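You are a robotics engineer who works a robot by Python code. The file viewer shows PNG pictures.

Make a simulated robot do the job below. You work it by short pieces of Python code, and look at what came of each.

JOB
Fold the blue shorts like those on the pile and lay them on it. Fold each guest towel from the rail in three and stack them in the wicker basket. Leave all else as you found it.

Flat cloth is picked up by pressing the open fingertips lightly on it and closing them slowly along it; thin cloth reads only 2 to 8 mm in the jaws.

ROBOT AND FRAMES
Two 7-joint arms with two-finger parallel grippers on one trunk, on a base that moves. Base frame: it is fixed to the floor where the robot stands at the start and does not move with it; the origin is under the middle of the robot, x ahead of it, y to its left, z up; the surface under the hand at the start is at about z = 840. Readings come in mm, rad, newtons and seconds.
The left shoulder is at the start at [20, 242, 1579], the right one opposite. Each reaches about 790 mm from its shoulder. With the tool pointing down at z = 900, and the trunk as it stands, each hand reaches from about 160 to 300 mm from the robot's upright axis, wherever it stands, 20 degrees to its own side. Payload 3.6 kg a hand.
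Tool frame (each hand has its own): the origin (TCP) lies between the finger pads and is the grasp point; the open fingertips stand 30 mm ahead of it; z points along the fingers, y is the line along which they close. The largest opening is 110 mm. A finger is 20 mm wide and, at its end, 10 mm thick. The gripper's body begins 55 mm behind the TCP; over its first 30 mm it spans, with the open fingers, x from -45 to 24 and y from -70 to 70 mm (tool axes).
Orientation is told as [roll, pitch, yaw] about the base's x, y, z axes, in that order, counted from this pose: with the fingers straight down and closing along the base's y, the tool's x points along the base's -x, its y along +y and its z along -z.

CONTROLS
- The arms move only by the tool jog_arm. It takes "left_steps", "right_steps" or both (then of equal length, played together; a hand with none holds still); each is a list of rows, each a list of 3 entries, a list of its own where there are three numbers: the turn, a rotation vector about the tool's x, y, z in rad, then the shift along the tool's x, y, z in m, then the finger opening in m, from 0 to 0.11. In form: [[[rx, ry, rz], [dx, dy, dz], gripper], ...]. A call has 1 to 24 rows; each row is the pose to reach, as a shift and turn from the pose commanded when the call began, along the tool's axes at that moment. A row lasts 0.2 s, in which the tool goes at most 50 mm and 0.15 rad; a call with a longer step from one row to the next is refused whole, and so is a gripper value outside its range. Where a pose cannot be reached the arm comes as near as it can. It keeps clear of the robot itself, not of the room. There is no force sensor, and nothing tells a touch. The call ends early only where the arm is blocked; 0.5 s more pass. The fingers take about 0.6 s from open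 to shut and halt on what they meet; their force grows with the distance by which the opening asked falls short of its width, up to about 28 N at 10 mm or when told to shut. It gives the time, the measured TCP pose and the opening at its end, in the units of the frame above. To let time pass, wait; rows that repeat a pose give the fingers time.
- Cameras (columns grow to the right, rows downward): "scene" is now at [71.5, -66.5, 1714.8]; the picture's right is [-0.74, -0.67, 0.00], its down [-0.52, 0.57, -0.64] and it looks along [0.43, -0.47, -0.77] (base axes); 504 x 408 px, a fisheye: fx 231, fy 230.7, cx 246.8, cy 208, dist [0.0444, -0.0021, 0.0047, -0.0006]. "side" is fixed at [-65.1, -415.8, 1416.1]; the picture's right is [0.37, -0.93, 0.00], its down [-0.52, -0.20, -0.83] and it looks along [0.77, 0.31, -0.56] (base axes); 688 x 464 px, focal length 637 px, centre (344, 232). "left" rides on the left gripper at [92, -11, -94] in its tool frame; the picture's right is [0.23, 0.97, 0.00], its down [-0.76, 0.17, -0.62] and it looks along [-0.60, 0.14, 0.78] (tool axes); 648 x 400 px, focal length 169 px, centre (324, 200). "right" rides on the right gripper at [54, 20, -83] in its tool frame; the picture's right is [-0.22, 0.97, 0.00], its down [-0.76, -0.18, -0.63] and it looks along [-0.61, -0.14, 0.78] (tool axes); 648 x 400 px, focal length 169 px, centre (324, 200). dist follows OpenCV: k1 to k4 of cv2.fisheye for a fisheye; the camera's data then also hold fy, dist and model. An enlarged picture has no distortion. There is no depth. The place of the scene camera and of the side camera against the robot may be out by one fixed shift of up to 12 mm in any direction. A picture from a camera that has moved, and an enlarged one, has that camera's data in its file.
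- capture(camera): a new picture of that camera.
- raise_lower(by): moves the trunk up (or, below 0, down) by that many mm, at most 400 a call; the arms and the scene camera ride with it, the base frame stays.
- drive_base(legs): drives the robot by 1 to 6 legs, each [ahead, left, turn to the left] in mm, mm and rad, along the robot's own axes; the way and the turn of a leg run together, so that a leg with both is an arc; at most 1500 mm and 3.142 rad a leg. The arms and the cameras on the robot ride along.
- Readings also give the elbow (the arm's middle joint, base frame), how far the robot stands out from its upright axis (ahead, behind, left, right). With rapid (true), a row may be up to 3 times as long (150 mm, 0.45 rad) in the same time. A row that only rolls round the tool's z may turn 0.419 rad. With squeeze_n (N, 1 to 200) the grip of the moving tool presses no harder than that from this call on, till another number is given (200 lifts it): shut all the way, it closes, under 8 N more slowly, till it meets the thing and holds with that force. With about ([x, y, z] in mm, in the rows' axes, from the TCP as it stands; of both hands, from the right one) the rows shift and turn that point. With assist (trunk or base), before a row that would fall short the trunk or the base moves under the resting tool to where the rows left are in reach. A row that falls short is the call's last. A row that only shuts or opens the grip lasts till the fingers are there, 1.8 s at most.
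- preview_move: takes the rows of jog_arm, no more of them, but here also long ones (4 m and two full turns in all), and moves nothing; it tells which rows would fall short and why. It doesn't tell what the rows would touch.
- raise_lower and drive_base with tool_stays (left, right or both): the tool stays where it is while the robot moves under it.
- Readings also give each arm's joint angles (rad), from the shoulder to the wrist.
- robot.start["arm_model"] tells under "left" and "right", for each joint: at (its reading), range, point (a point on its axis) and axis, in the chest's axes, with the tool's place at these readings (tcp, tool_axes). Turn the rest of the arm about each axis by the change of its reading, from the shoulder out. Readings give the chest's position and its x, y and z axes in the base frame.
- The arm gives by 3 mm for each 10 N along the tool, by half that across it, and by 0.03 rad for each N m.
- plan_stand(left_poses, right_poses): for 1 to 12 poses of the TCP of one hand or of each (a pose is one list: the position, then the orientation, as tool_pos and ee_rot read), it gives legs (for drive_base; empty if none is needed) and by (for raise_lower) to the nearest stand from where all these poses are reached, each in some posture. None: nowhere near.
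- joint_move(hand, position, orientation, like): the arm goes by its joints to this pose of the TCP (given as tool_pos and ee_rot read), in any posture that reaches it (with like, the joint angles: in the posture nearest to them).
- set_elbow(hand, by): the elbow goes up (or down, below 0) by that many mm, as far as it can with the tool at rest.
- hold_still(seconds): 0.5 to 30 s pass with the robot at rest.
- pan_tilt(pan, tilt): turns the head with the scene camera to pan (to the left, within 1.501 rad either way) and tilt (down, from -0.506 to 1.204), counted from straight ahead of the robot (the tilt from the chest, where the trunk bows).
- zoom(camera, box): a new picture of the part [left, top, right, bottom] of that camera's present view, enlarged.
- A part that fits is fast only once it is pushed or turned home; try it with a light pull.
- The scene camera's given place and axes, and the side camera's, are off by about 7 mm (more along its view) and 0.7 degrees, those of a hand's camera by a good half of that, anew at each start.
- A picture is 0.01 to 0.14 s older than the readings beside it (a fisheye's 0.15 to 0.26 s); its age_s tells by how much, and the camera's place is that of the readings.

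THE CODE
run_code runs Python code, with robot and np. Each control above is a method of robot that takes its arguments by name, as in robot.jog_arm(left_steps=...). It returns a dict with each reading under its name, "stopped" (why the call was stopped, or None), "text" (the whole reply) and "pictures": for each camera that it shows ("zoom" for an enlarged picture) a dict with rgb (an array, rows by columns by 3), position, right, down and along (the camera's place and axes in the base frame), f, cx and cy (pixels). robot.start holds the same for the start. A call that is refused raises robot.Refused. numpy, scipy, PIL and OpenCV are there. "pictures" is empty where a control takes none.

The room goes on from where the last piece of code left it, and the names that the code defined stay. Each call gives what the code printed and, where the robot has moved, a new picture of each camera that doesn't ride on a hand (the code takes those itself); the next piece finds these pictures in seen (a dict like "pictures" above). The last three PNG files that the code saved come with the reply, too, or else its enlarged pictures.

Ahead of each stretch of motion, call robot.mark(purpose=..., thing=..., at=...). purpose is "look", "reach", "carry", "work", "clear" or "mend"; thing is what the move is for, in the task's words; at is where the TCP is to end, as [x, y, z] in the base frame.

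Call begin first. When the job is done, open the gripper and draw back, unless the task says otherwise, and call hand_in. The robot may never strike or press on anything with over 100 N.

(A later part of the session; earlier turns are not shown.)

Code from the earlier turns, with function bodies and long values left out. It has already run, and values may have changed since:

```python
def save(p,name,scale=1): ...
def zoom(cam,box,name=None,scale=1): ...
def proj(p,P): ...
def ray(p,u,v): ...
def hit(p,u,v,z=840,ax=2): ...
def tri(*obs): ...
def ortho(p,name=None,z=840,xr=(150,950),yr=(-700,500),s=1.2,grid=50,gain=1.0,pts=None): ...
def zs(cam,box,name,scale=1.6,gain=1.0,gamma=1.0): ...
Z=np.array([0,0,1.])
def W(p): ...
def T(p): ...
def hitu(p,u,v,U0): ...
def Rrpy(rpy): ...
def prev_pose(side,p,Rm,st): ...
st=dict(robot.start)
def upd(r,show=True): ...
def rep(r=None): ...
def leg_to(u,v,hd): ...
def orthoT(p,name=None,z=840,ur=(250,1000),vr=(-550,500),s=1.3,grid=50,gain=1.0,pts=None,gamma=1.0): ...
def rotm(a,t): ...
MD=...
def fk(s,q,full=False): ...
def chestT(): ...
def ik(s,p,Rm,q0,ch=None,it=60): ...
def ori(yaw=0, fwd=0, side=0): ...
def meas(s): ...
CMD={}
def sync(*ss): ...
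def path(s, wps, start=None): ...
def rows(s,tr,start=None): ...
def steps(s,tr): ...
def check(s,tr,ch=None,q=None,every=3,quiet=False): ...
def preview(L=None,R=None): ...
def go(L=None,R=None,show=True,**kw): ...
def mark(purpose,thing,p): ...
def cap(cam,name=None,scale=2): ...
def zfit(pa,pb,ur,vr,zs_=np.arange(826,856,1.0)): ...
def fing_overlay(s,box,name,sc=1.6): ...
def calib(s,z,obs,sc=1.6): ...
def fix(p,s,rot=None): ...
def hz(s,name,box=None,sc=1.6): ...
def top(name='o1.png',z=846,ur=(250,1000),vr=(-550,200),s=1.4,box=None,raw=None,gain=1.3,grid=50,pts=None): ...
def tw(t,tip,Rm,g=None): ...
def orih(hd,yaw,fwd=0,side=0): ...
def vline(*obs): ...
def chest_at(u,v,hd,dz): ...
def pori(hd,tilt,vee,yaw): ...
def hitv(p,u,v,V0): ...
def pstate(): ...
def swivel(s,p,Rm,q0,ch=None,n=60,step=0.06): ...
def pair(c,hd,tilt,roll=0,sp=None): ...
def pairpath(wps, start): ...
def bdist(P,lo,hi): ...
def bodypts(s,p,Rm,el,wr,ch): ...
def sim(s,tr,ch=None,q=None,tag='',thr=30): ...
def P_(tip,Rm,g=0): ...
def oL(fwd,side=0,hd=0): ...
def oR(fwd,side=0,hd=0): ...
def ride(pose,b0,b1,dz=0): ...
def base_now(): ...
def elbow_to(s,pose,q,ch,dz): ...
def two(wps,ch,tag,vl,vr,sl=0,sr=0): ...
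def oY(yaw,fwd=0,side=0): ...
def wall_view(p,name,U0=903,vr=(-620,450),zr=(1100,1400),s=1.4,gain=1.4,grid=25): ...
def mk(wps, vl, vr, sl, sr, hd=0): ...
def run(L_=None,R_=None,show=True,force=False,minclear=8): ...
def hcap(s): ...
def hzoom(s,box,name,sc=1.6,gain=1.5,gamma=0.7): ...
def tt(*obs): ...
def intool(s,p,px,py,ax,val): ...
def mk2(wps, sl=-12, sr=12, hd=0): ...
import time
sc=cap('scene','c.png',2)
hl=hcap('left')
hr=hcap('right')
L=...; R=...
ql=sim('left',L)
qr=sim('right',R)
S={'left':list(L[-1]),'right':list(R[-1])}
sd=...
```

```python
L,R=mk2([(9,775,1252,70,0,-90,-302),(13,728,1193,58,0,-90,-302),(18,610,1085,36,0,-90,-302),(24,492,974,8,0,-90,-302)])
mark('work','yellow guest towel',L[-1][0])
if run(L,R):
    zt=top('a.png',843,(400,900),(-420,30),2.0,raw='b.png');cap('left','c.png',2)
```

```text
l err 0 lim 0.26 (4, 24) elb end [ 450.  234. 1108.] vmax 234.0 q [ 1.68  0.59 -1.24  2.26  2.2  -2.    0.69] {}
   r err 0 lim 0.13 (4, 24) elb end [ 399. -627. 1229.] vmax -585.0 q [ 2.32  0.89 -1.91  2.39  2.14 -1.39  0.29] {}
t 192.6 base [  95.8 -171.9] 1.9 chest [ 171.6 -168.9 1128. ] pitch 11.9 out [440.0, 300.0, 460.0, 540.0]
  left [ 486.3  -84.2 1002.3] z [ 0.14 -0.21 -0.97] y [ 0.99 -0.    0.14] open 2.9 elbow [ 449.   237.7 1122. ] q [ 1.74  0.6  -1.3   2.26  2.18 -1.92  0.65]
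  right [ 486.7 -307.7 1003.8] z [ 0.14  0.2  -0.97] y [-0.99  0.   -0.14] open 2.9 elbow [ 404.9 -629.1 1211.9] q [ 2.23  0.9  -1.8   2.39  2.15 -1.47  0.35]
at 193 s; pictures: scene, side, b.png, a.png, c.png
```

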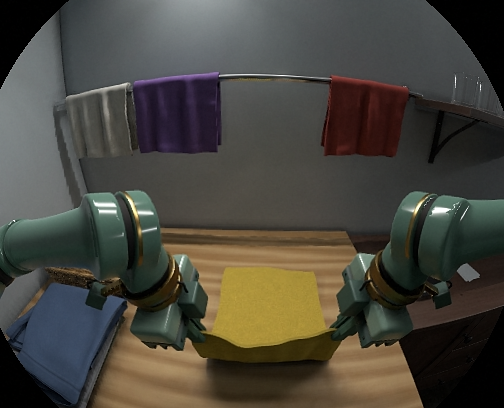

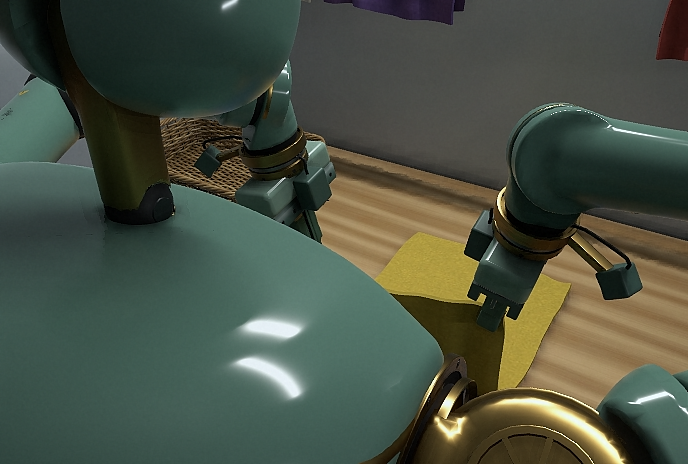

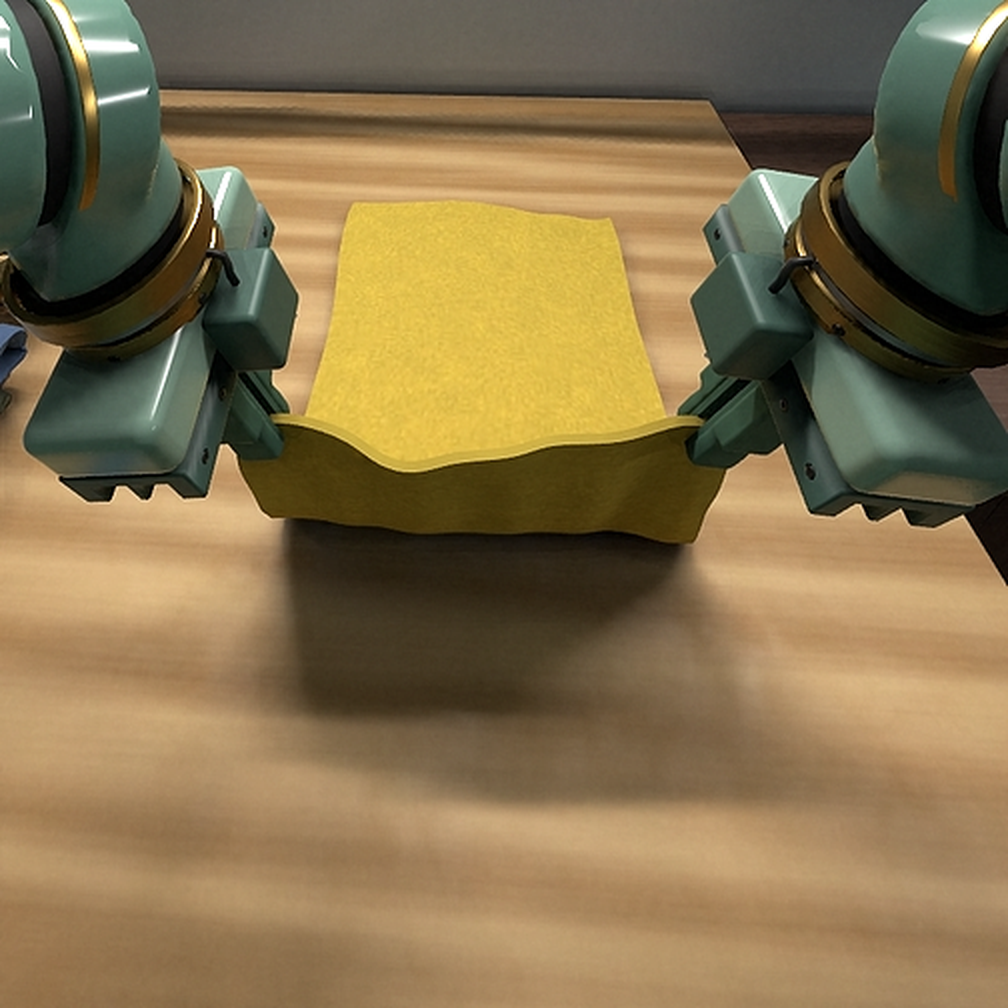

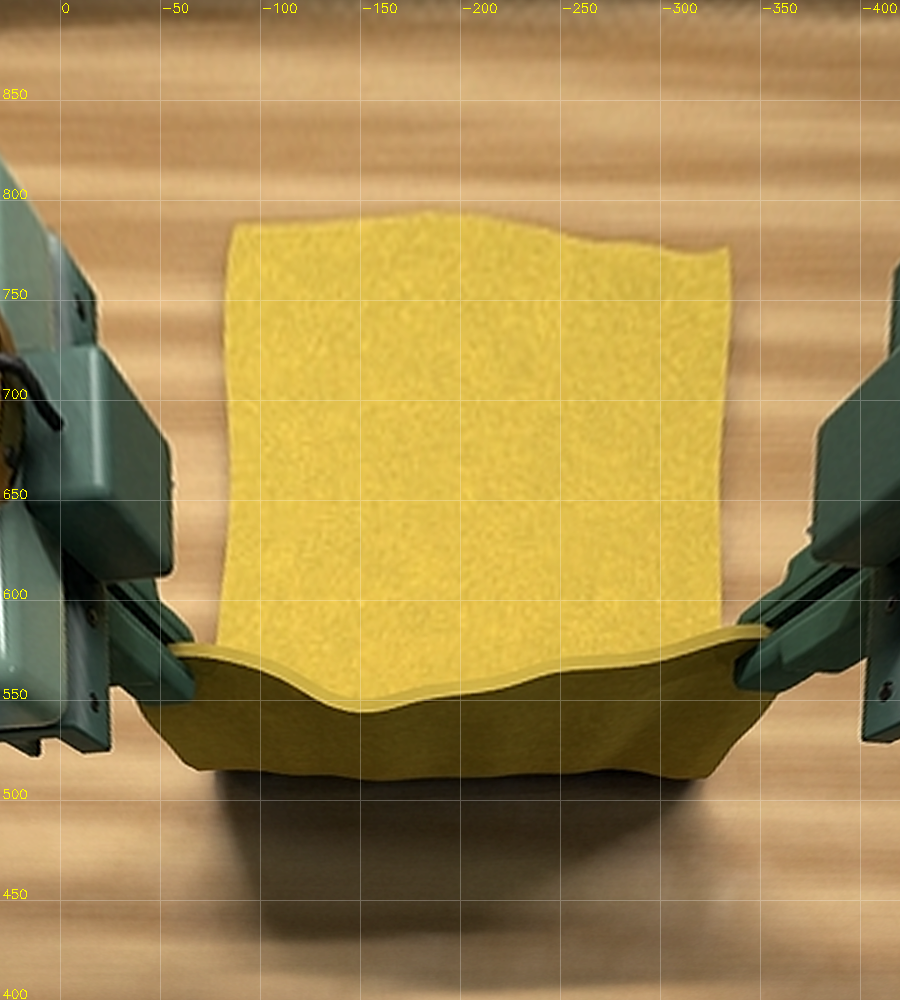

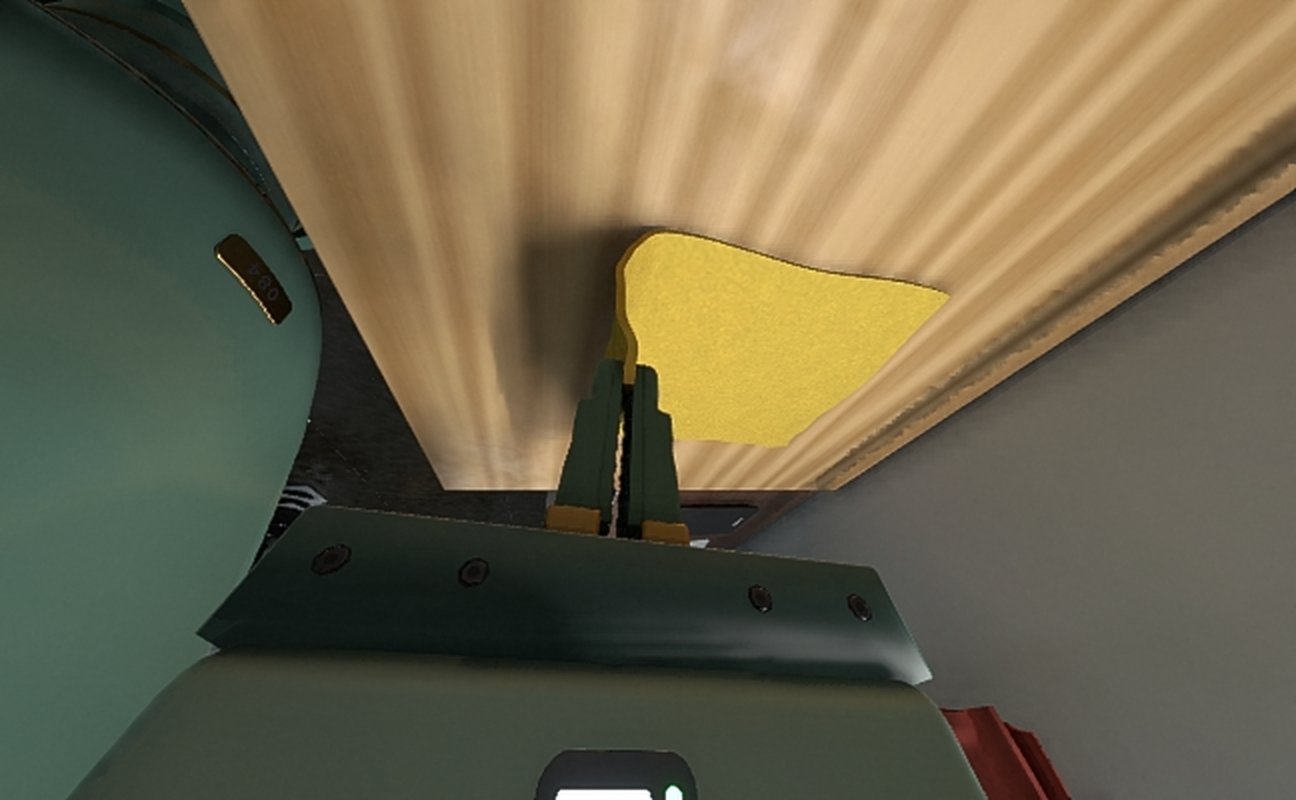

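```python
hl=hcap('left');hr=hcap('right')
orthoT(hl,'a.png',843,(440,860),(-400,0),2.0,50,1.1);orthoT(hr,'b.png',843,(440,860),(-400,0),2.0,50,1.1)
hz('right','c.png')
```

```text
at 193 s; pictures: a.png, b.png, c.png
```

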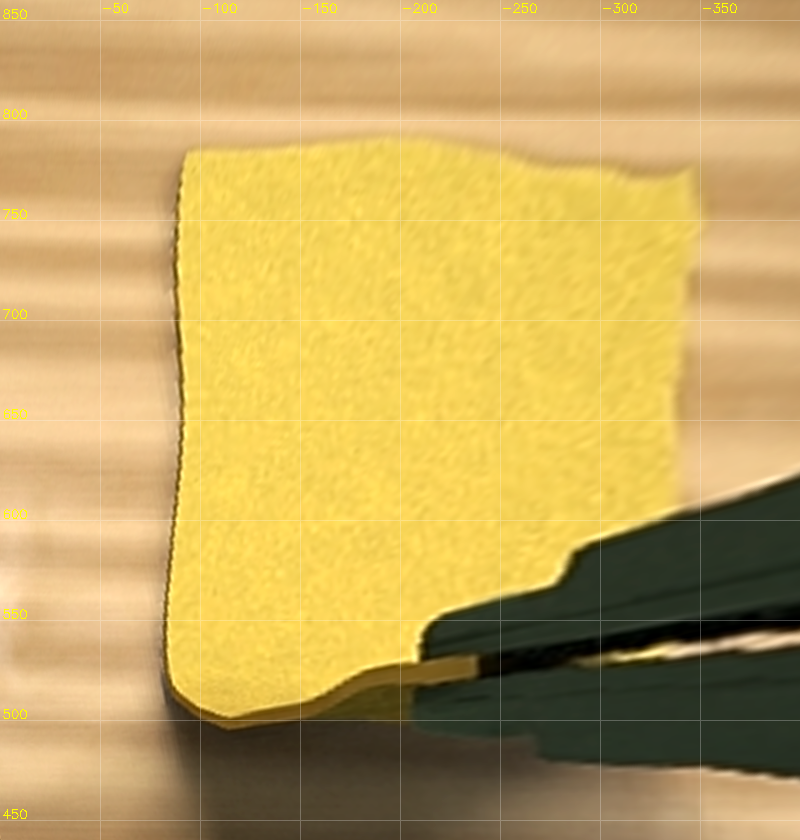

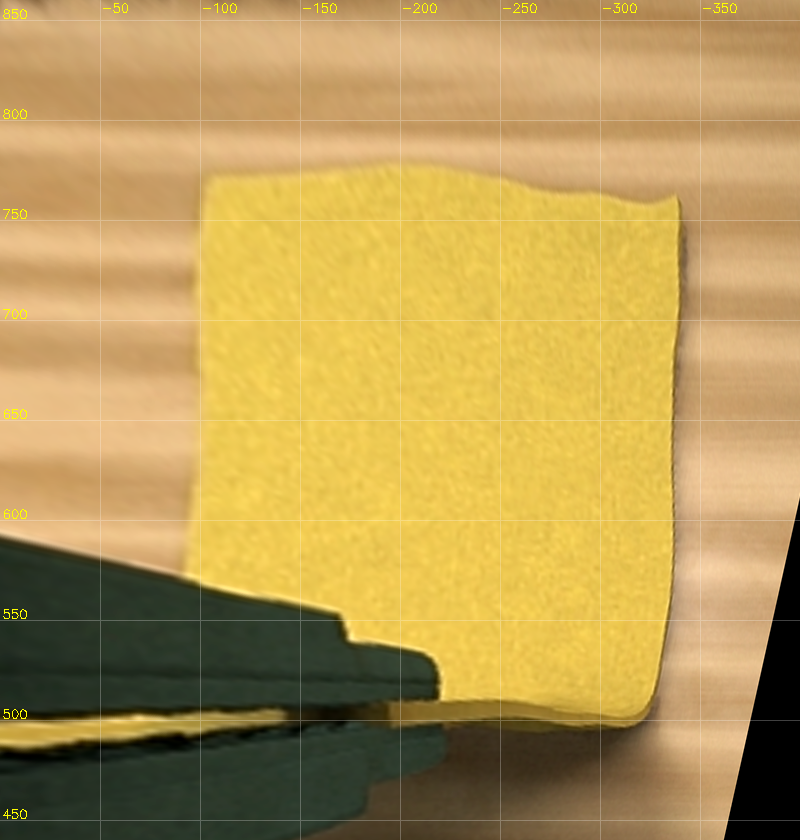

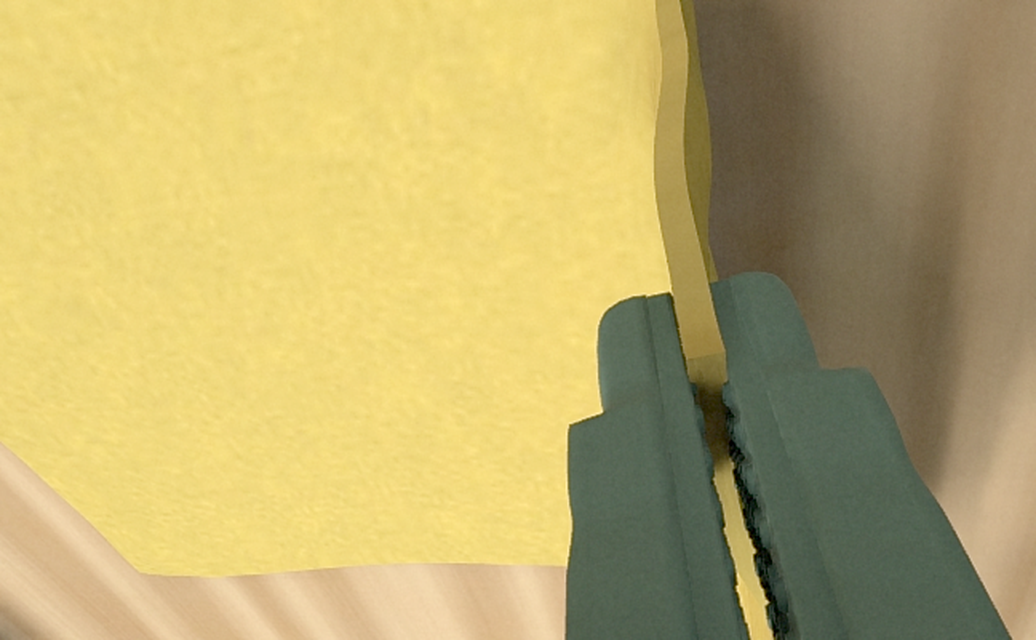

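```python
def foldA(uL,uR,vL,vR,z=855):
    out=[]
    for s,o,sd,u,v in (('left',oL,-12,uL,vL),('right',oR,12,uR,vR)):
        t0=CMD[s][0]+30*CMD[s][1][:,2]
        out.append(path(s,[tw(5,[t0[0]+0.6*(u-t0[0]),(t0[1]+v)/2,925],o(-8,sd),0),tw(10,[u,v,z],o(-25,sd),0)]))
    return out
L,R=foldA(616,599,-104,-322)
ql=sim('left',L);qr=sim('right',R);print(steps('left',L),steps('right',R))
for s,tr,q,o,u,v in (('left',L,ql,oL,772,-110),('right',R,qr,oR,748,-322)):
    for f in (-3,0,3):
        for sd in (0,-5 if s=='left' else 5):
            t2=path(s,[tw(6,[700,v,880],o(-10,sd),30),tw(12,[u,v,840],o(f,sd),40)],list(tr[-1]));sim(s,t2,None,q,f'pinch {f} {sd}')
```

```text
l err 0 lim 0.32 (4, 1) elb end [ 483.  125. 1055.] vmax 235.0 q [ 1.53  0.22 -1.37  1.07  2.5  -2.14  0.04] {}
   r err 0 lim 0.18 (4, 1) elb end [ 478. -554. 1115.] vmax -554.0 q [ 1.77  0.61 -1.8   1.39  2.63 -1.8  -0.21] {}
(np.float64(22.7), np.float64(0.07)) (np.float64(21.1), np.float64(0.07))
  pinch -3 0 l err 35 lim 0.15 (2, 8) elb end [ 483.   -7. 1090.] vmax 118.0 q [ 1.65 -0.2  -1.41  0.27  1.94 -1.82 -0.57] {}
  pinch -3 -5 l err 50 lim 0.02 (4, 12) elb end [ 473.  -38. 1095.] vmax 120.0 q [ 1.67 -0.31 -1.47  0.05  2.07 -1.76 -0.77] {}
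  pinch 0 0 l err 22 lim 0.11 (4, 12) elb end [ 477.  -26. 1092.] vmax 118.0 q [ 1.67 -0.27 -1.6   0.14  2.08 -1.73 -0.66] {}
  pinch 0 -5 l err 16 lim 0.1 (4, 12) elb end [ 479.  -19. 1091.] vmax 120.0 q [ 1.66 -0.24 -1.54  0.13  2.1  -1.71 -0.72] {}
  pinch 3 0 l err 9 lim 0.15 (2, 10) elb end [ 479.  -21. 1091.] vmax 118.0 q [ 1.67 -0.25 -1.64  0.19  2.08 -1.68 -0.65] {}
  pinch 3 -5 l err 3 lim 0.16 (4, 12) elb end [ 481.  -11. 1090.] vmax 120.0 q [ 1.66 -0.22 -1.52  0.19  2.04 -1.66 -0.7 ] {}
  pinch -3 0 r err 0 lim 0.24 (5, 1) elb end [ 510. -452. 1127.] vmax -452.0 q [ 1.83  0.26 -1.99  0.86  2.39 -1.61 -0.52] {}
  pinch -3 5 r err 0 lim 0.24 (5, 1) elb end [ 507. -468. 1125.] vmax -468.0 q [ 1.81  0.31 -1.95  0.88  2.4  -1.56 -0.57] {}
  pinch 0 0 r err 0 lim 0.24 (5, 1) elb end [ 508. -465. 1136.] vmax -465.0 q [ 1.86  0.3  -2.02  0.96  2.33 -1.51 -0.49] {}
  pinch 0 5 r err 0 lim 0.24 (5, 1) elb end [ 505. -480. 1133.] vmax -480.0 q [ 1.84  0.35 -1.98  0.99  2.35 -1.47 -0.55] {}
  pinch 3 0 r err 0 lim 0.24 (5, 1) elb end [ 505. -475. 1143.] vmax -472.0 q [ 1.88  0.33 -2.04  1.06  2.26 -1.43 -0.46] {}
  pinch 3 5 r err 0 lim 0.24 (5, 1) elb end [ 502. -490. 1140.] vmax -489.0 q [ 1.87  0.38 -2.01  1.08  2.28 -1.38 -0.53] {}
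at 193 s; pictures: none, as the robot has not moved
```

```python
def wristd(s,tip,Rm,ch):
    m=MD[s];c,Rc=ch;sh=c+Rc@m['pt'][1]
    q=np.array(st[s+'_joint angles']);return q
def rng_u(s,ch,v,o,q0,far=True):
    q=np.array(q0);best=None
    us=np.arange(620,860,5) if far else np.arange(620,380,-5)
    for u in us:
        f,z=(-3,840) if far else (10,858)
        p,Rm,_=P_([u,v,z],o(f,0));q,e,er,el,wr=ik(s,p,Rm,q,ch)
        if e>1 or q[3]<0.35 or q[3]>2.42: break
        best=(int(u),int(el[2]))
    return best
for b in [(95.8,-171.9,1.9,-450),(95.8,-171.9,-1.5,-450),(95.8,-171.9,1.9,-490),(95.8,-171.9,1.9,-520),(95.8,-171.9,-1.5,-490),(92,-200,0,-450),(92,-200,0,-490)]:
    ch=chest_at(*b)
    print(b,'L',rng_u('left',ch,-108,oL,ql,False),rng_u('left',ch,-108,oL,ql),'R',rng_u('right',ch,-322,oR,qr,False),rng_u('right',ch,-322,oR,qr))
print(chest_at(95.8,-171.9,1.9,-450)[0],chestT()[0])
```

```text
(95.8, -171.9, 1.9, -450) L (410, 1114) (730, 1084) R (480, 1202) (770, 1102)
(95.8, -171.9, -1.5, -450) L (425, 1109) (750, 1086) R (465, 1210) (755, 1102)
(95.8, -171.9, 1.9, -490) L (430, 1106) (750, 1065) R (500, 1188) (790, 1080)
(95.8, -171.9, 1.9, -520) L (440, 1100) (765, 1052) R (510, 1172) (800, 1067)
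(95.8, -171.9, -1.5, -490) L (450, 1100) (765, 1063) R (485, 1197) (775, 1080)
(92, -200, 0, -450) L (435, 1102) (745, 1084) R (455, 1220) (750, 1106)
(92, -200, 0, -490) L (460, 1090) (765, 1065) R (475, 1208) (770, 1083)
[ 165.41212374 -169.59072802 1128.5       ] [ 171.5633376  -168.92398051 1128.        ]
at 193 s; pictures: none, as the robot has not moved
```

```python
def chest_at(u,v,hd,dz):
    pitch=np.interp(-dz,[0,150,300,372,450,550,650],[0,0.5,4.45,7.5,11.9,19,29]);fw=365*np.sin(np.radians(pitch))
    Rz=rotm(Z,np.radians(hd))
    return np.array([u,v,1578.3+dz])+Rz@np.array([fw,0,0]), Rz@rotm(np.array([0,1.,0]),np.radians(pitch))
for b in [(95.8,-171.9,h,-450) for h in (1.9,-2,-3,-4,-5,-6)]+[(95.8,-171.9,-3,-470),(95.8,-171.9,-3,-480)]:
    ch=chest_at(*b)
    print(b,'L',rng_u('left',ch,-108,oL,ql,False),rng_u('left',ch,-108,oL,ql),'R',rng_u('right',ch,-322,oR,qr,False),rng_u('right',ch,-322,oR,qr))
for px in [(183,0),(235,100),(295,230),(318,290),(322,340),(312,420),(290,500)]: print(px,hitv(hl,px[0]/2,px[1]/2,-170),hitv(hl,px[0]/2,px[1]/2,-100))
save(hr,'b.png',2)
```

```text
(95.8, -171.9, 1.9, -450) L (415, 1113) (740, 1087) R (485, 1201) (775, 1103)
(95.8, -171.9, -2, -450) L (435, 1108) (755, 1084) R (470, 1211) (760, 1099)
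(95.8, -171.9, -3, -450) L (440, 1106) (760, 1084) R (465, 1213) (755, 1100)
(95.8, -171.9, -4, -450) L (445, 1104) (765, 1084) R (460, 1215) (750, 1101)
(95.8, -171.9, -5, -450) L (455, 1102) (770, 1084) R (455, 1218) (745, 1101)
(95.8, -171.9, -6, -450) L (460, 1101) (775, 1084) R (450, 1220) (740, 1102)
(95.8, -171.9, -3, -470) L (455, 1101) (770, 1073) R (475, 1208) (765, 1091)
(95.8, -171.9, -3, -480) L (460, 1098) (775, 1068) R (480, 1205) (770, 1085)
(183, 0) [-196. -170.  128.] [  55.1 -100.   483.8]
(235, 100) [  75.9 -170.   516.3] [ 224.1 -100.   725.1]
(295, 230) [ 244.8 -170.   765.3] [ 329.1 -100.   880. ]
(318, 290) [ 290.8 -170.   837.5] [ 357.7 -100.   924.9]
(322, 340) [ 313.6 -170.   886.5] [ 371.9 -100.   955.4]
(312, 420) [ 334.4 -170.   947.4] [ 384.8 -100.   993.2]
(290, 500) [ 345.1 -170.   992.3] [ 391.5 -100.  1021.1]
at 193 s; pictures: b.png
```

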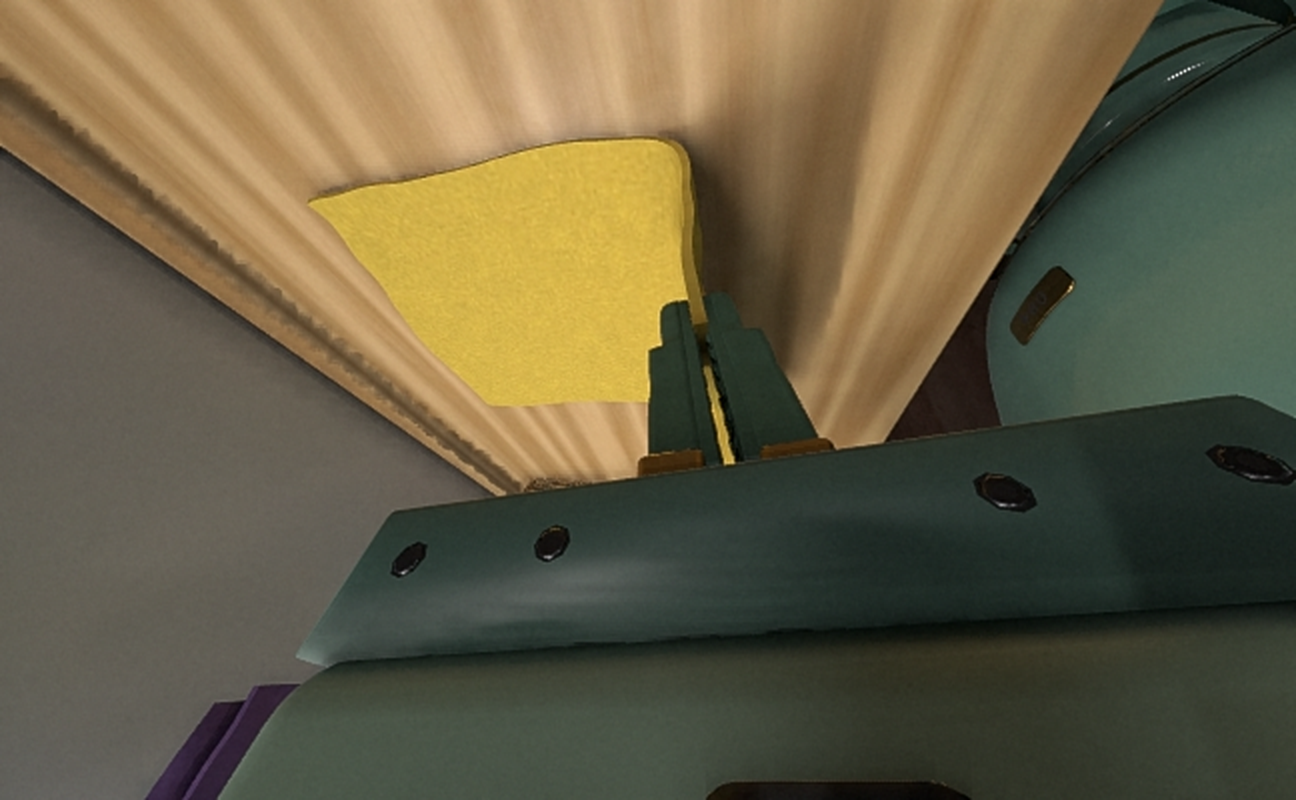

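```python
print('badge',tt((hl,253/2,278/2),(hr,1042/2,305/2)))
for px in [(1005,255),(990,300),(987,350),(998,420),(1040,205),(1110,95)]: print(px,hitv(hr,px[0]/2,px[1]/2,-170),hitv(hr,px[0]/2,px[1]/2,-200))
print('edge',T(hit(hr,885/2,443/2,840)),T(hit(hr,1100/2,108/2,840)),T(hit(hl,440/2,488/2,840)),T(hit(hl,240/2,110/2,840)))
```

```text
badge (array([ 252.5, -169. ,  833.8]), [0.3, 0.3])
(1005, 255) [ 246.2 -170.   766.8] [ 279.6 -200.   810. ]
(990, 300) [ 280.7 -170.   823. ] [ 309.2 -200.   858.2]
(987, 350) [ 304.8 -170.   875.7] [ 329.9 -200.   903.5]
(998, 420) [ 324.  -170.   934.4] [ 346.4 -200.   953.9]
(1040, 205) [ 187.2 -170.   694.9] [ 229.  -200.   748.4]
(1110, 95) [   6.5 -170.   465.5] [  73.9 -200.   551.5]
edge [306.8  16.3 840. ] [ 301.  -296.1  840. ] [ 297.8 -498.   840. ] [305.4 -65.3 840. ]
at 193 s; pictures: none, as the robot has not moved
```

```python
mark('work','yellow guest towel',[630,-100,880])
r=upd(robot.drive_base(legs=[leg_to(95,-172,-5)],tool_stays='both'));sync()
CMD['left'][2]=0;CMD['right'][2]=0
if not r.get('stopped'):
    L,R=foldA(616,599,-104,-322)
    if run(L,R):
        zt=top('a.png',846,(440,860),(-420,20),2.0,raw='b.png');hz('left','c.png')
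```

```text
t 194.5 base [  94.2 -172.7] -4.9 chest [ 170.  -177.4 1127.8] pitch 11.9 out [450.0, 310.0, 510.0, 490.0]
  left [ 486.3  -83.7 1002.3] z [ 0.13 -0.21 -0.97] y [0.99 0.   0.14] open 2.9 elbow [ 468.4  238.  1124.1] q [ 1.74  0.77 -1.28  2.37  2.21 -1.92  0.72]
  right [ 487.1 -307.2 1003.5] z [ 0.14  0.21 -0.97] y [-0.99  0.   -0.14] open 2.9 elbow [ 385.8 -624.9 1219. ] q [ 2.19  0.73 -1.78  2.27  2.15 -1.43  0.26]
   l err 0 lim 0.2 (4, 1) elb end [ 502.  147. 1052.] vmax 237.0 q [ 1.51  0.45 -1.36  1.27  2.49 -2.09  0.1 ] {}
   r err 0 lim 0.21 (5, 10) elb end [ 460. -535. 1104.] vmax -535.0 q [ 1.73  0.38 -1.73  1.2   2.65 -1.91 -0.22] {}
t 197.8 base [  94.2 -172.7] -4.8 chest [ 170.4 -177.6 1127.7] pitch 11.9 out [660.0, 310.0, 430.0, 400.0]
  left [628.9 -98.  881.8] z [-0.41 -0.21 -0.89] y [ 0.91 -0.   -0.42] open 2.9 elbow [ 502.7  147.6 1053. ] q [ 1.51  0.45 -1.36  1.28  2.49 -2.08  0.1 ]
  right [ 612.2 -328.6  880.5] z [-0.41  0.21 -0.89] y [-0.91 -0.    0.42] open 2.9 elbow [ 461.9 -533.3 1118.9] q [ 1.79  0.38 -1.85  1.2   2.7  -1.82 -0.3 ]
at 198 s; pictures: scene, side, b.png, a.png, c.png
```

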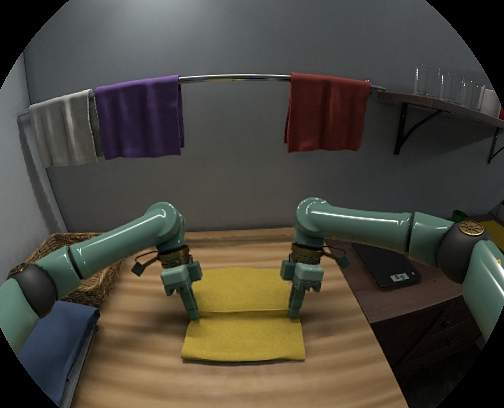

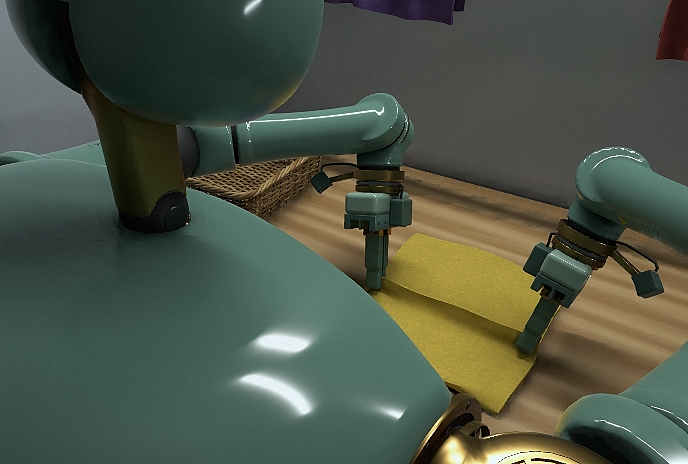

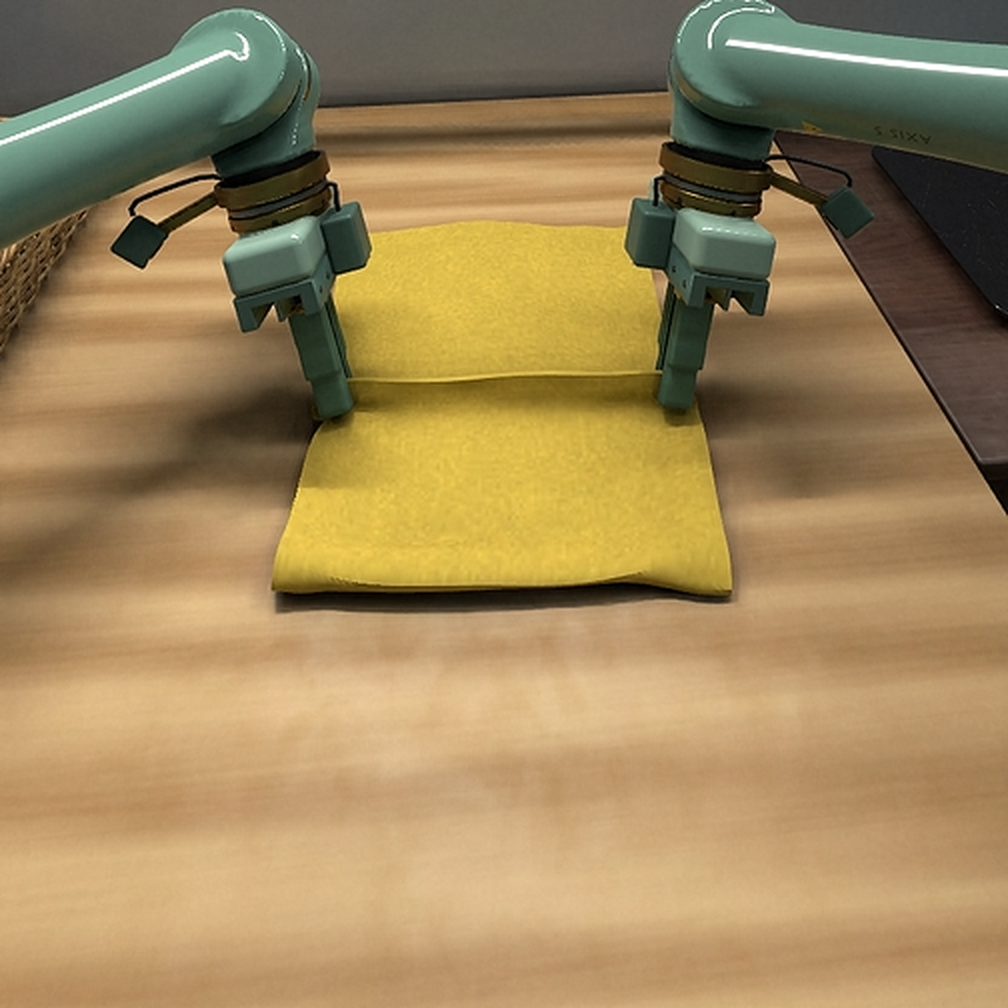

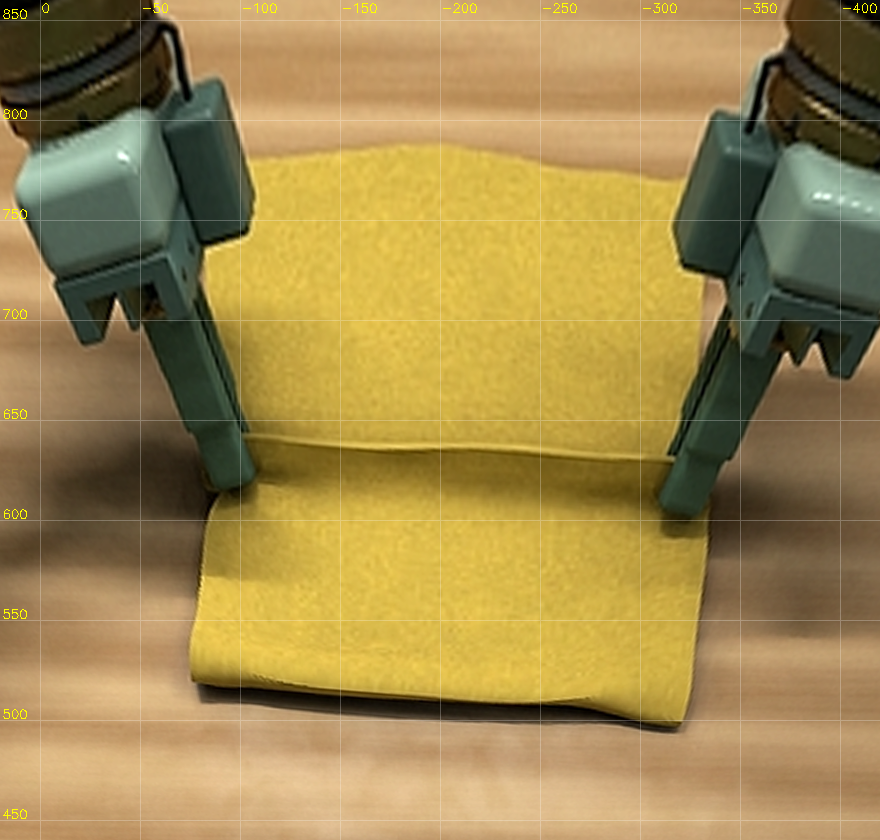

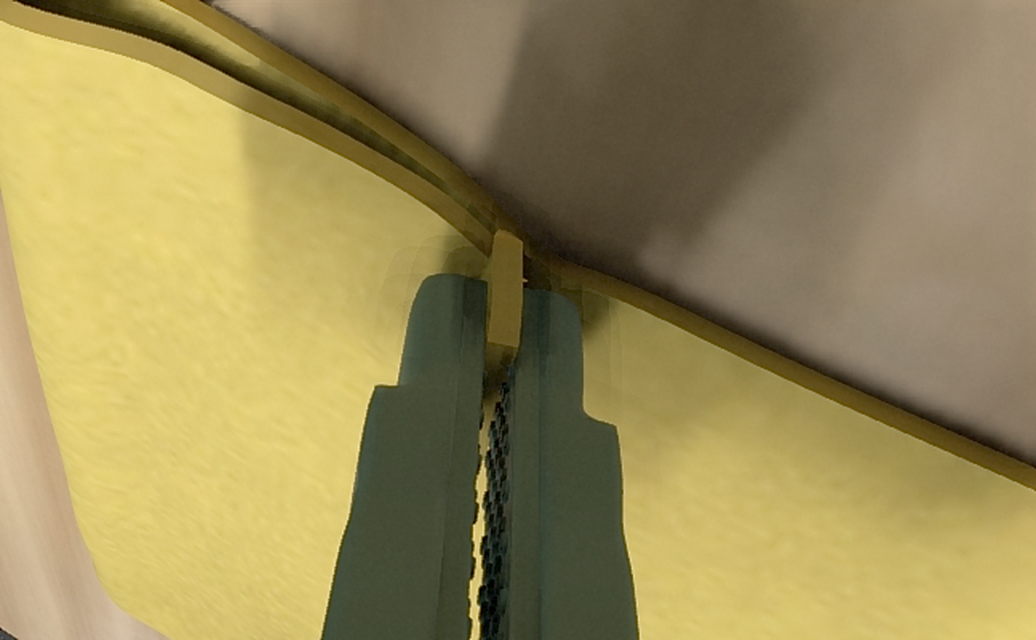

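```python
L=path('left',[tw(3,[626,-104,861],oL(-24,-11),22),tw(6,[670,-105,876],oL(-17,-8),34),tw(13,[766,-108,864],oL(-2,0),42)])
R=path('right',[tw(3,[609,-322,861],oR(-24,11),22),tw(6,[652,-322,876],oR(-17,8),34),tw(13,[745,-322,864],oR(-2,0),42)])
mark('reach','yellow guest towel',L[-1][0])
if run(L,R):
    zt=top('a.png',846,(440,860),(-420,20),2.0);hl=hcap('left');hr=hcap('right')
    orthoT(hl,'b.png',843,(560,860),(-300,-20),3.0,25,1.1);orthoT(hr,'c.png',843,(560,860),(-400,-120),3.0,25,1.1)
```

```text
l err 0 lim 0.36 (5, 3) elb end [ 520.   32. 1096.] vmax 146.0 q [ 1.68  0.08 -1.47  0.6   2.07 -1.91 -0.35] {}
   r err 0 lim 0.16 (5, 3) elb end [ 483. -416. 1130.] vmax -416.0 q [ 1.84 -0.01 -2.08  0.56  2.56 -1.67 -0.64] {}
t 201.2 base [  94.2 -172.7] -4.8 chest [ 170.5 -177.6 1127.7] pitch 11.9 out [730.0, 310.0, 310.0, 300.0]
  left [ 767.8 -107.8  894. ] z [-0.04  0.   -1.  ] y [ 1.    0.   -0.04] open 41.1 elbow [ 519.2   29.6 1088.9] q [ 1.64  0.07 -1.34  0.6   1.98 -1.97 -0.33]
  right [ 746.8 -322.2  892.9] z [-0.04 -0.   -1.  ] y [-1.   -0.    0.04] open 41.9 elbow [ 482.7 -420.5 1115. ] q [ 1.77  0.01 -1.81  0.55  2.34 -1.78 -0.57]
at 201 s; pictures: scene, side, a.png, b.png, c.png
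```

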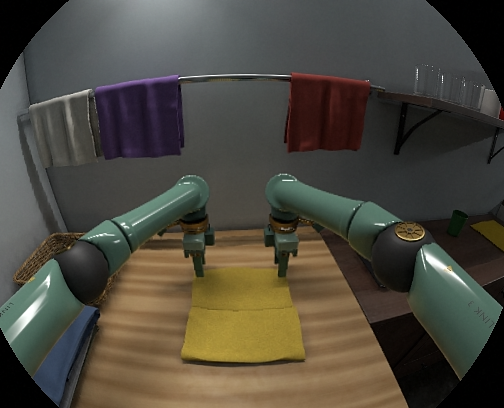

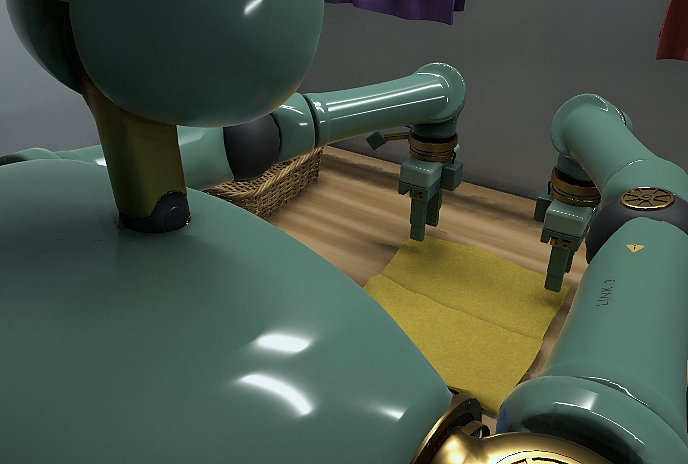

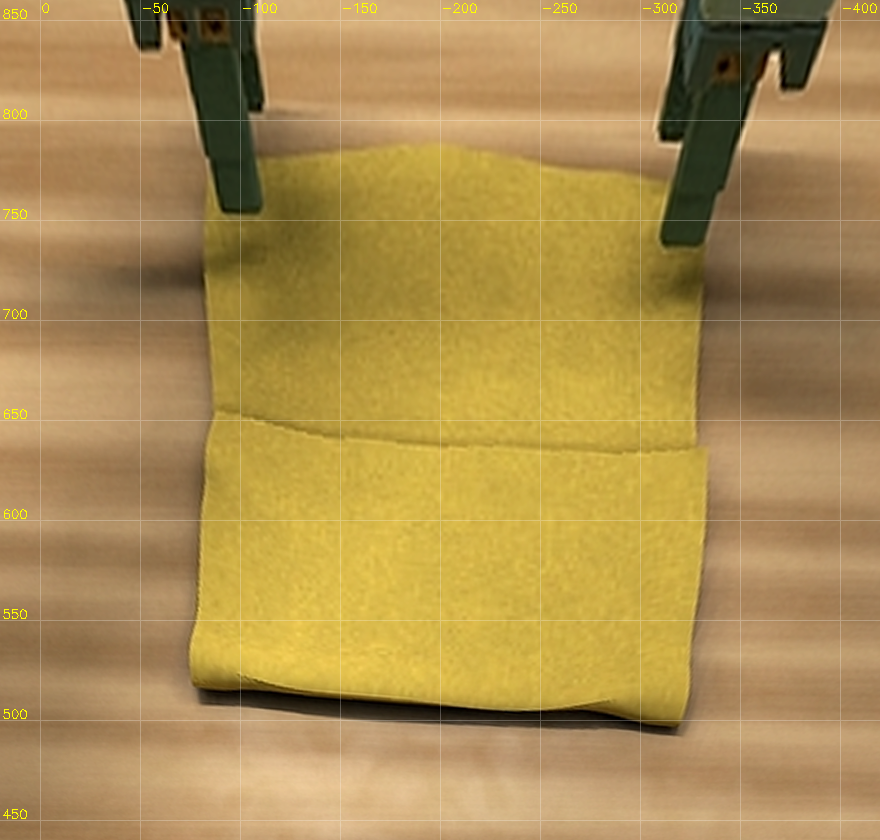

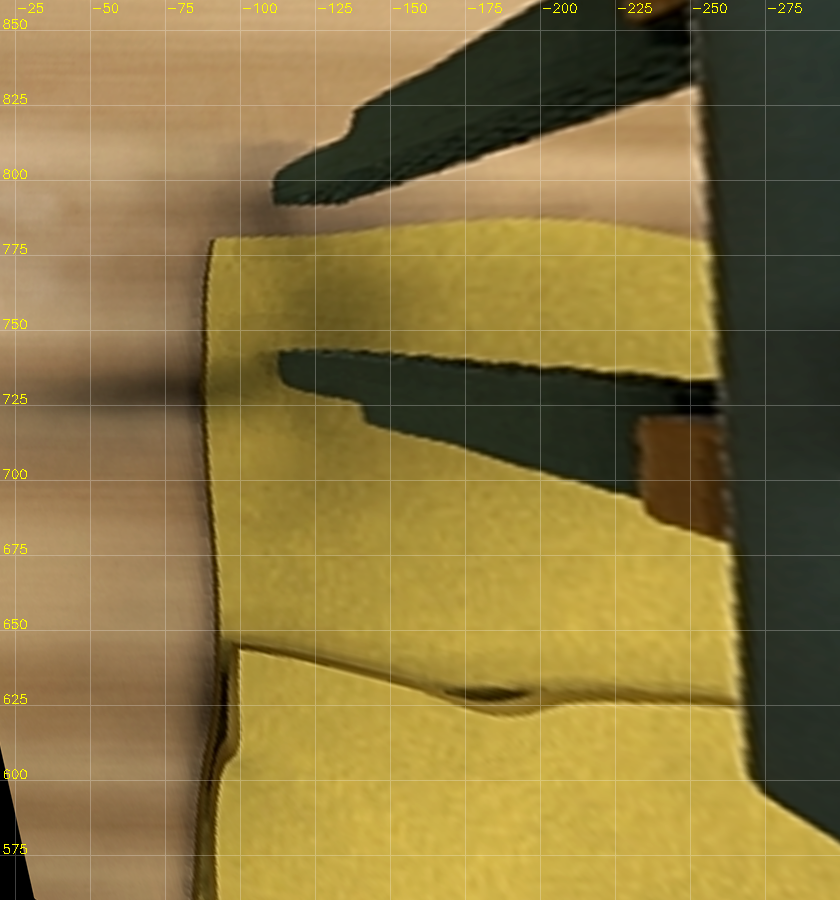

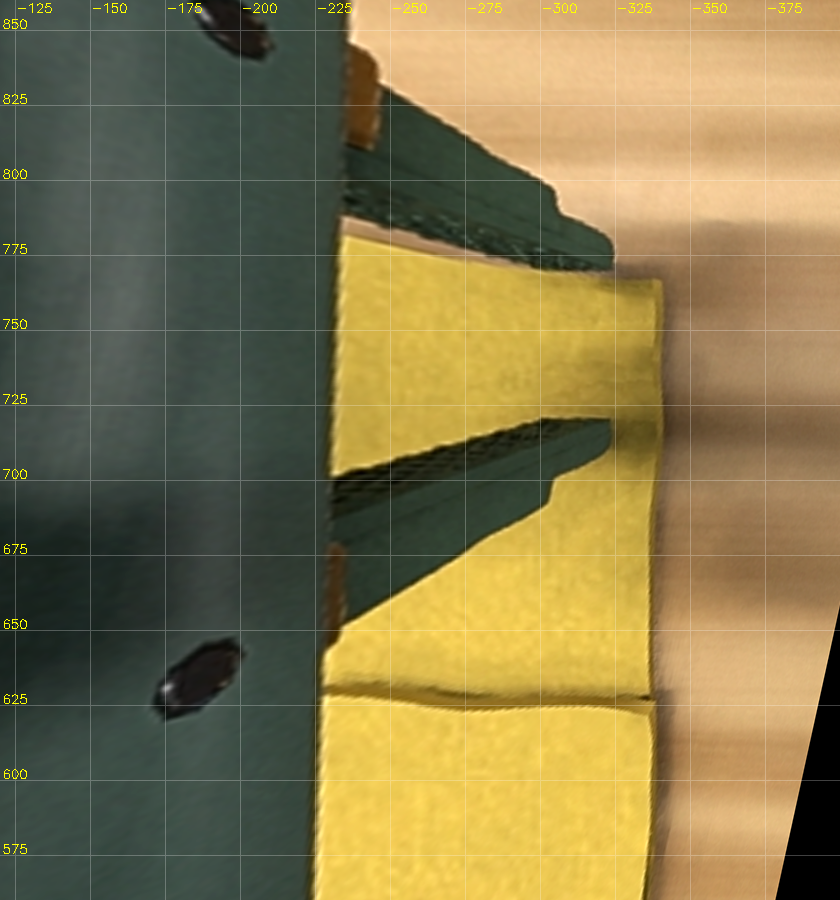

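```python
L=path('left',[tw(4,[765,-108,839.5],oL(-2.5,0),42)])
R=path('right',[tw(4,[749,-322,839.5],oR(-2.5,0),44)])
if run(L,R):
    for s in ('left','right'): print(s,'defl',(meas(s)[0]-CMD[s][0]).round(1))
    hz('left','a.png');hz('right','b.png')
```

```text
l err 0 lim 0.45 (2, 4) elb end [ 517.   23. 1077.] vmax 29.0 q [ 1.61  0.05 -1.35  0.55  1.94 -1.91 -0.38] {}
   r err 0 lim 0.33 (2, 4) elb end [ 481. -394. 1096.] vmax -394.0 q [ 1.71 -0.07 -1.81  0.37  2.33 -1.76 -0.67] {}
t 203.0 base [  94.2 -172.7] -4.8 chest [ 169.2 -177.2 1128.1] pitch 11.8 out [730.0, 310.0, 300.0, 300.0]
  left [ 766.4 -108.   874.1] z [-0.05  0.   -1.  ] y [ 1.   -0.   -0.05] open 40.8 elbow [ 516.6   20.1 1080. ] q [ 1.61  0.04 -1.34  0.53  1.94 -1.93 -0.39]
  right [ 749.9 -322.7  871. ] z [-0.05  0.   -1.  ] y [-1.   -0.    0.05] open 44.2 elbow [ 479.6 -390.6 1095.1] q [ 1.7  -0.09 -1.78  0.34  2.32 -1.78 -0.69]
left defl [ 0.1 -0.   4.6]
right defl [-0.5 -0.7  1.5]
at 203 s; pictures: scene, side, a.png, b.png
```

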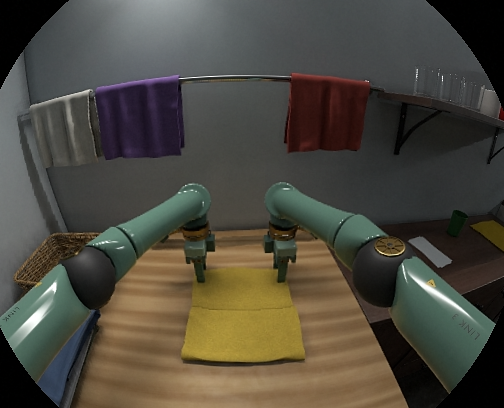

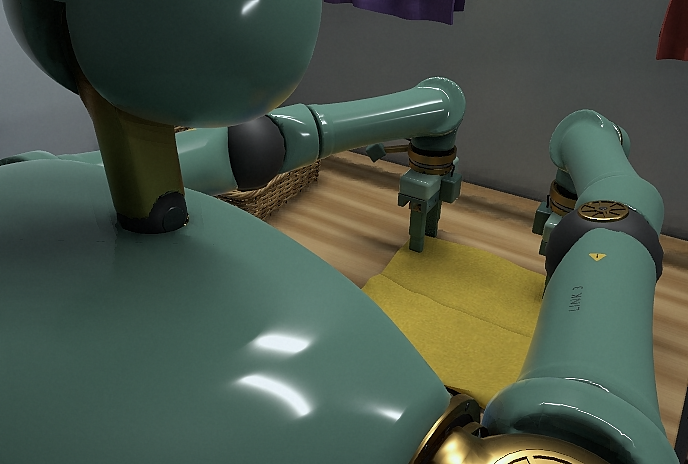

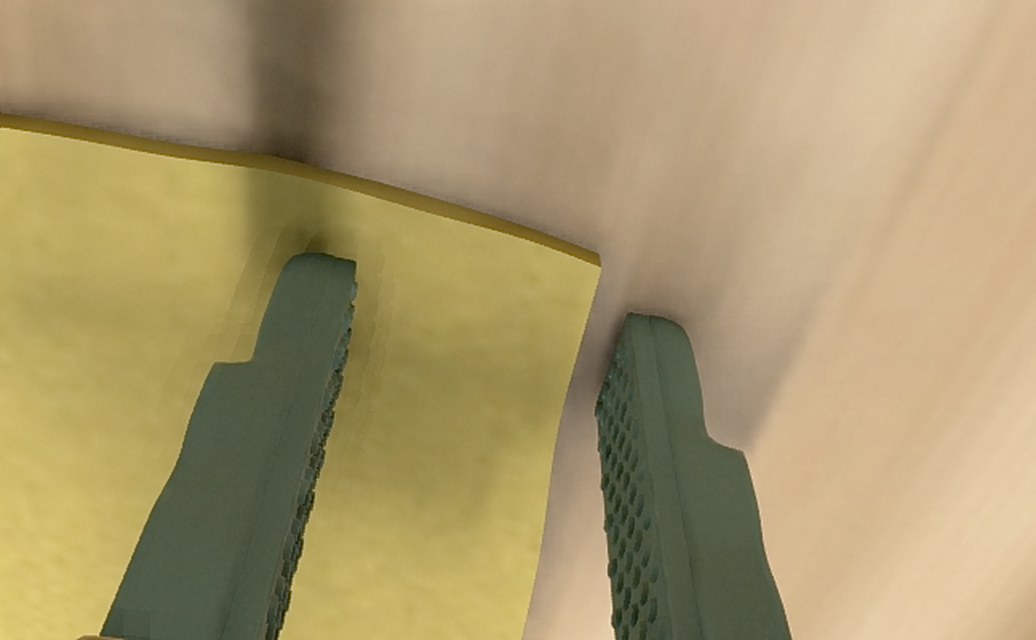

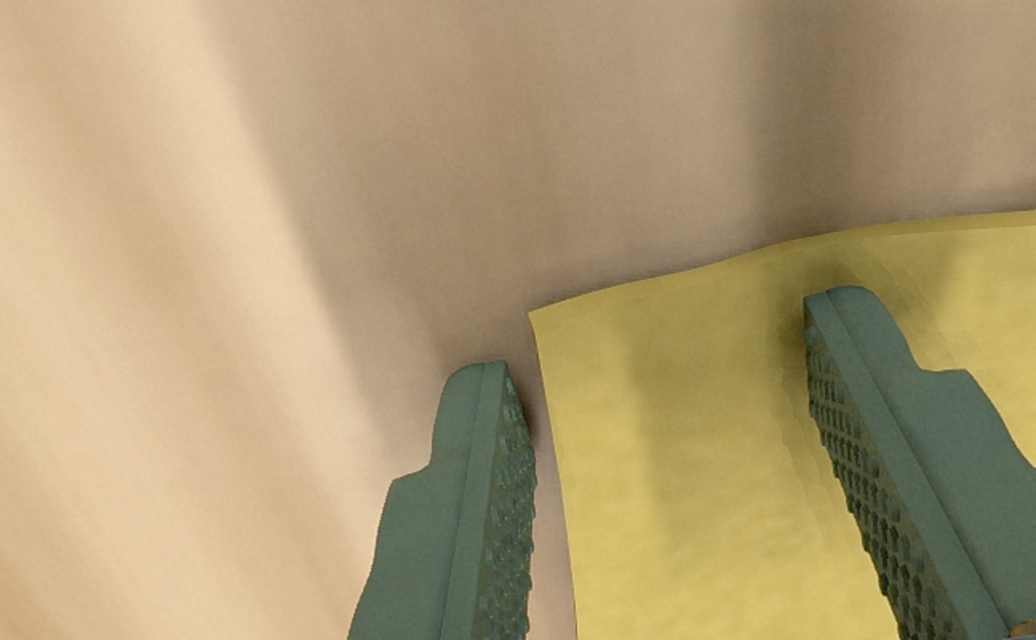

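```python
L=path('left',[tw(2,[763,-108,841.5],oL(-2.5,0),35),tw(10,[749,-108,841.8],oL(-2,0),0),tw(11,[748.7,-108,842.5],oL(-2,0),0)])
R=path('right',[tw(2,[747,-322,839.5],oR(-2.5,0),37),tw(10,[732,-322,839.3],oR(-2,0),0),tw(11,[731.7,-322,840],oR(-2,0),0)])
if run(L,R):
    for s in ('left','right'): print(s,'defl',(meas(s)[0]-CMD[s][0]).round(1))
    hz('left','a.png');hz('right','b.png');zt=top('c.png',846,(440,860),(-420,20),2.0)
```

```text
l err 0 lim 0.45 (2, 1) elb end [ 517.   55. 1071.] vmax 55.0 q [ 1.59  0.15 -1.35  0.78  1.96 -1.94 -0.24] {}
   r err 0 lim 0.31 (4, 1) elb end [ 480. -442. 1109.] vmax -390.0 q [ 1.75  0.08 -1.83  0.71  2.29 -1.69 -0.53] {}
t 210.8 base [  94.2 -172.7] -4.8 chest [ 169.8 -177.5 1128.2] pitch 11.8 out [710.0, 310.0, 340.0, 310.0]
  left [ 750.1 -108.9  875.4] z [-0.03 -0.   -1.  ] y [ 1.   -0.   -0.03] open 7.2 elbow [ 517.9   55.8 1072. ] q [ 1.59  0.16 -1.35  0.79  1.96 -1.96 -0.23]
  right [ 733.5 -322.1  871.9] z [-0.03  0.   -1.  ] y [-1.    0.    0.03] open 6.3 elbow [ 481.4 -443.9 1113. ] q [ 1.77  0.08 -1.87  0.73  2.31 -1.67 -0.52]
left defl [ 0.3 -0.9  2.9]
right defl [ 0.8 -0.1  1.9]
at 211 s; pictures: scene, side, a.png, b.png, c.png
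```

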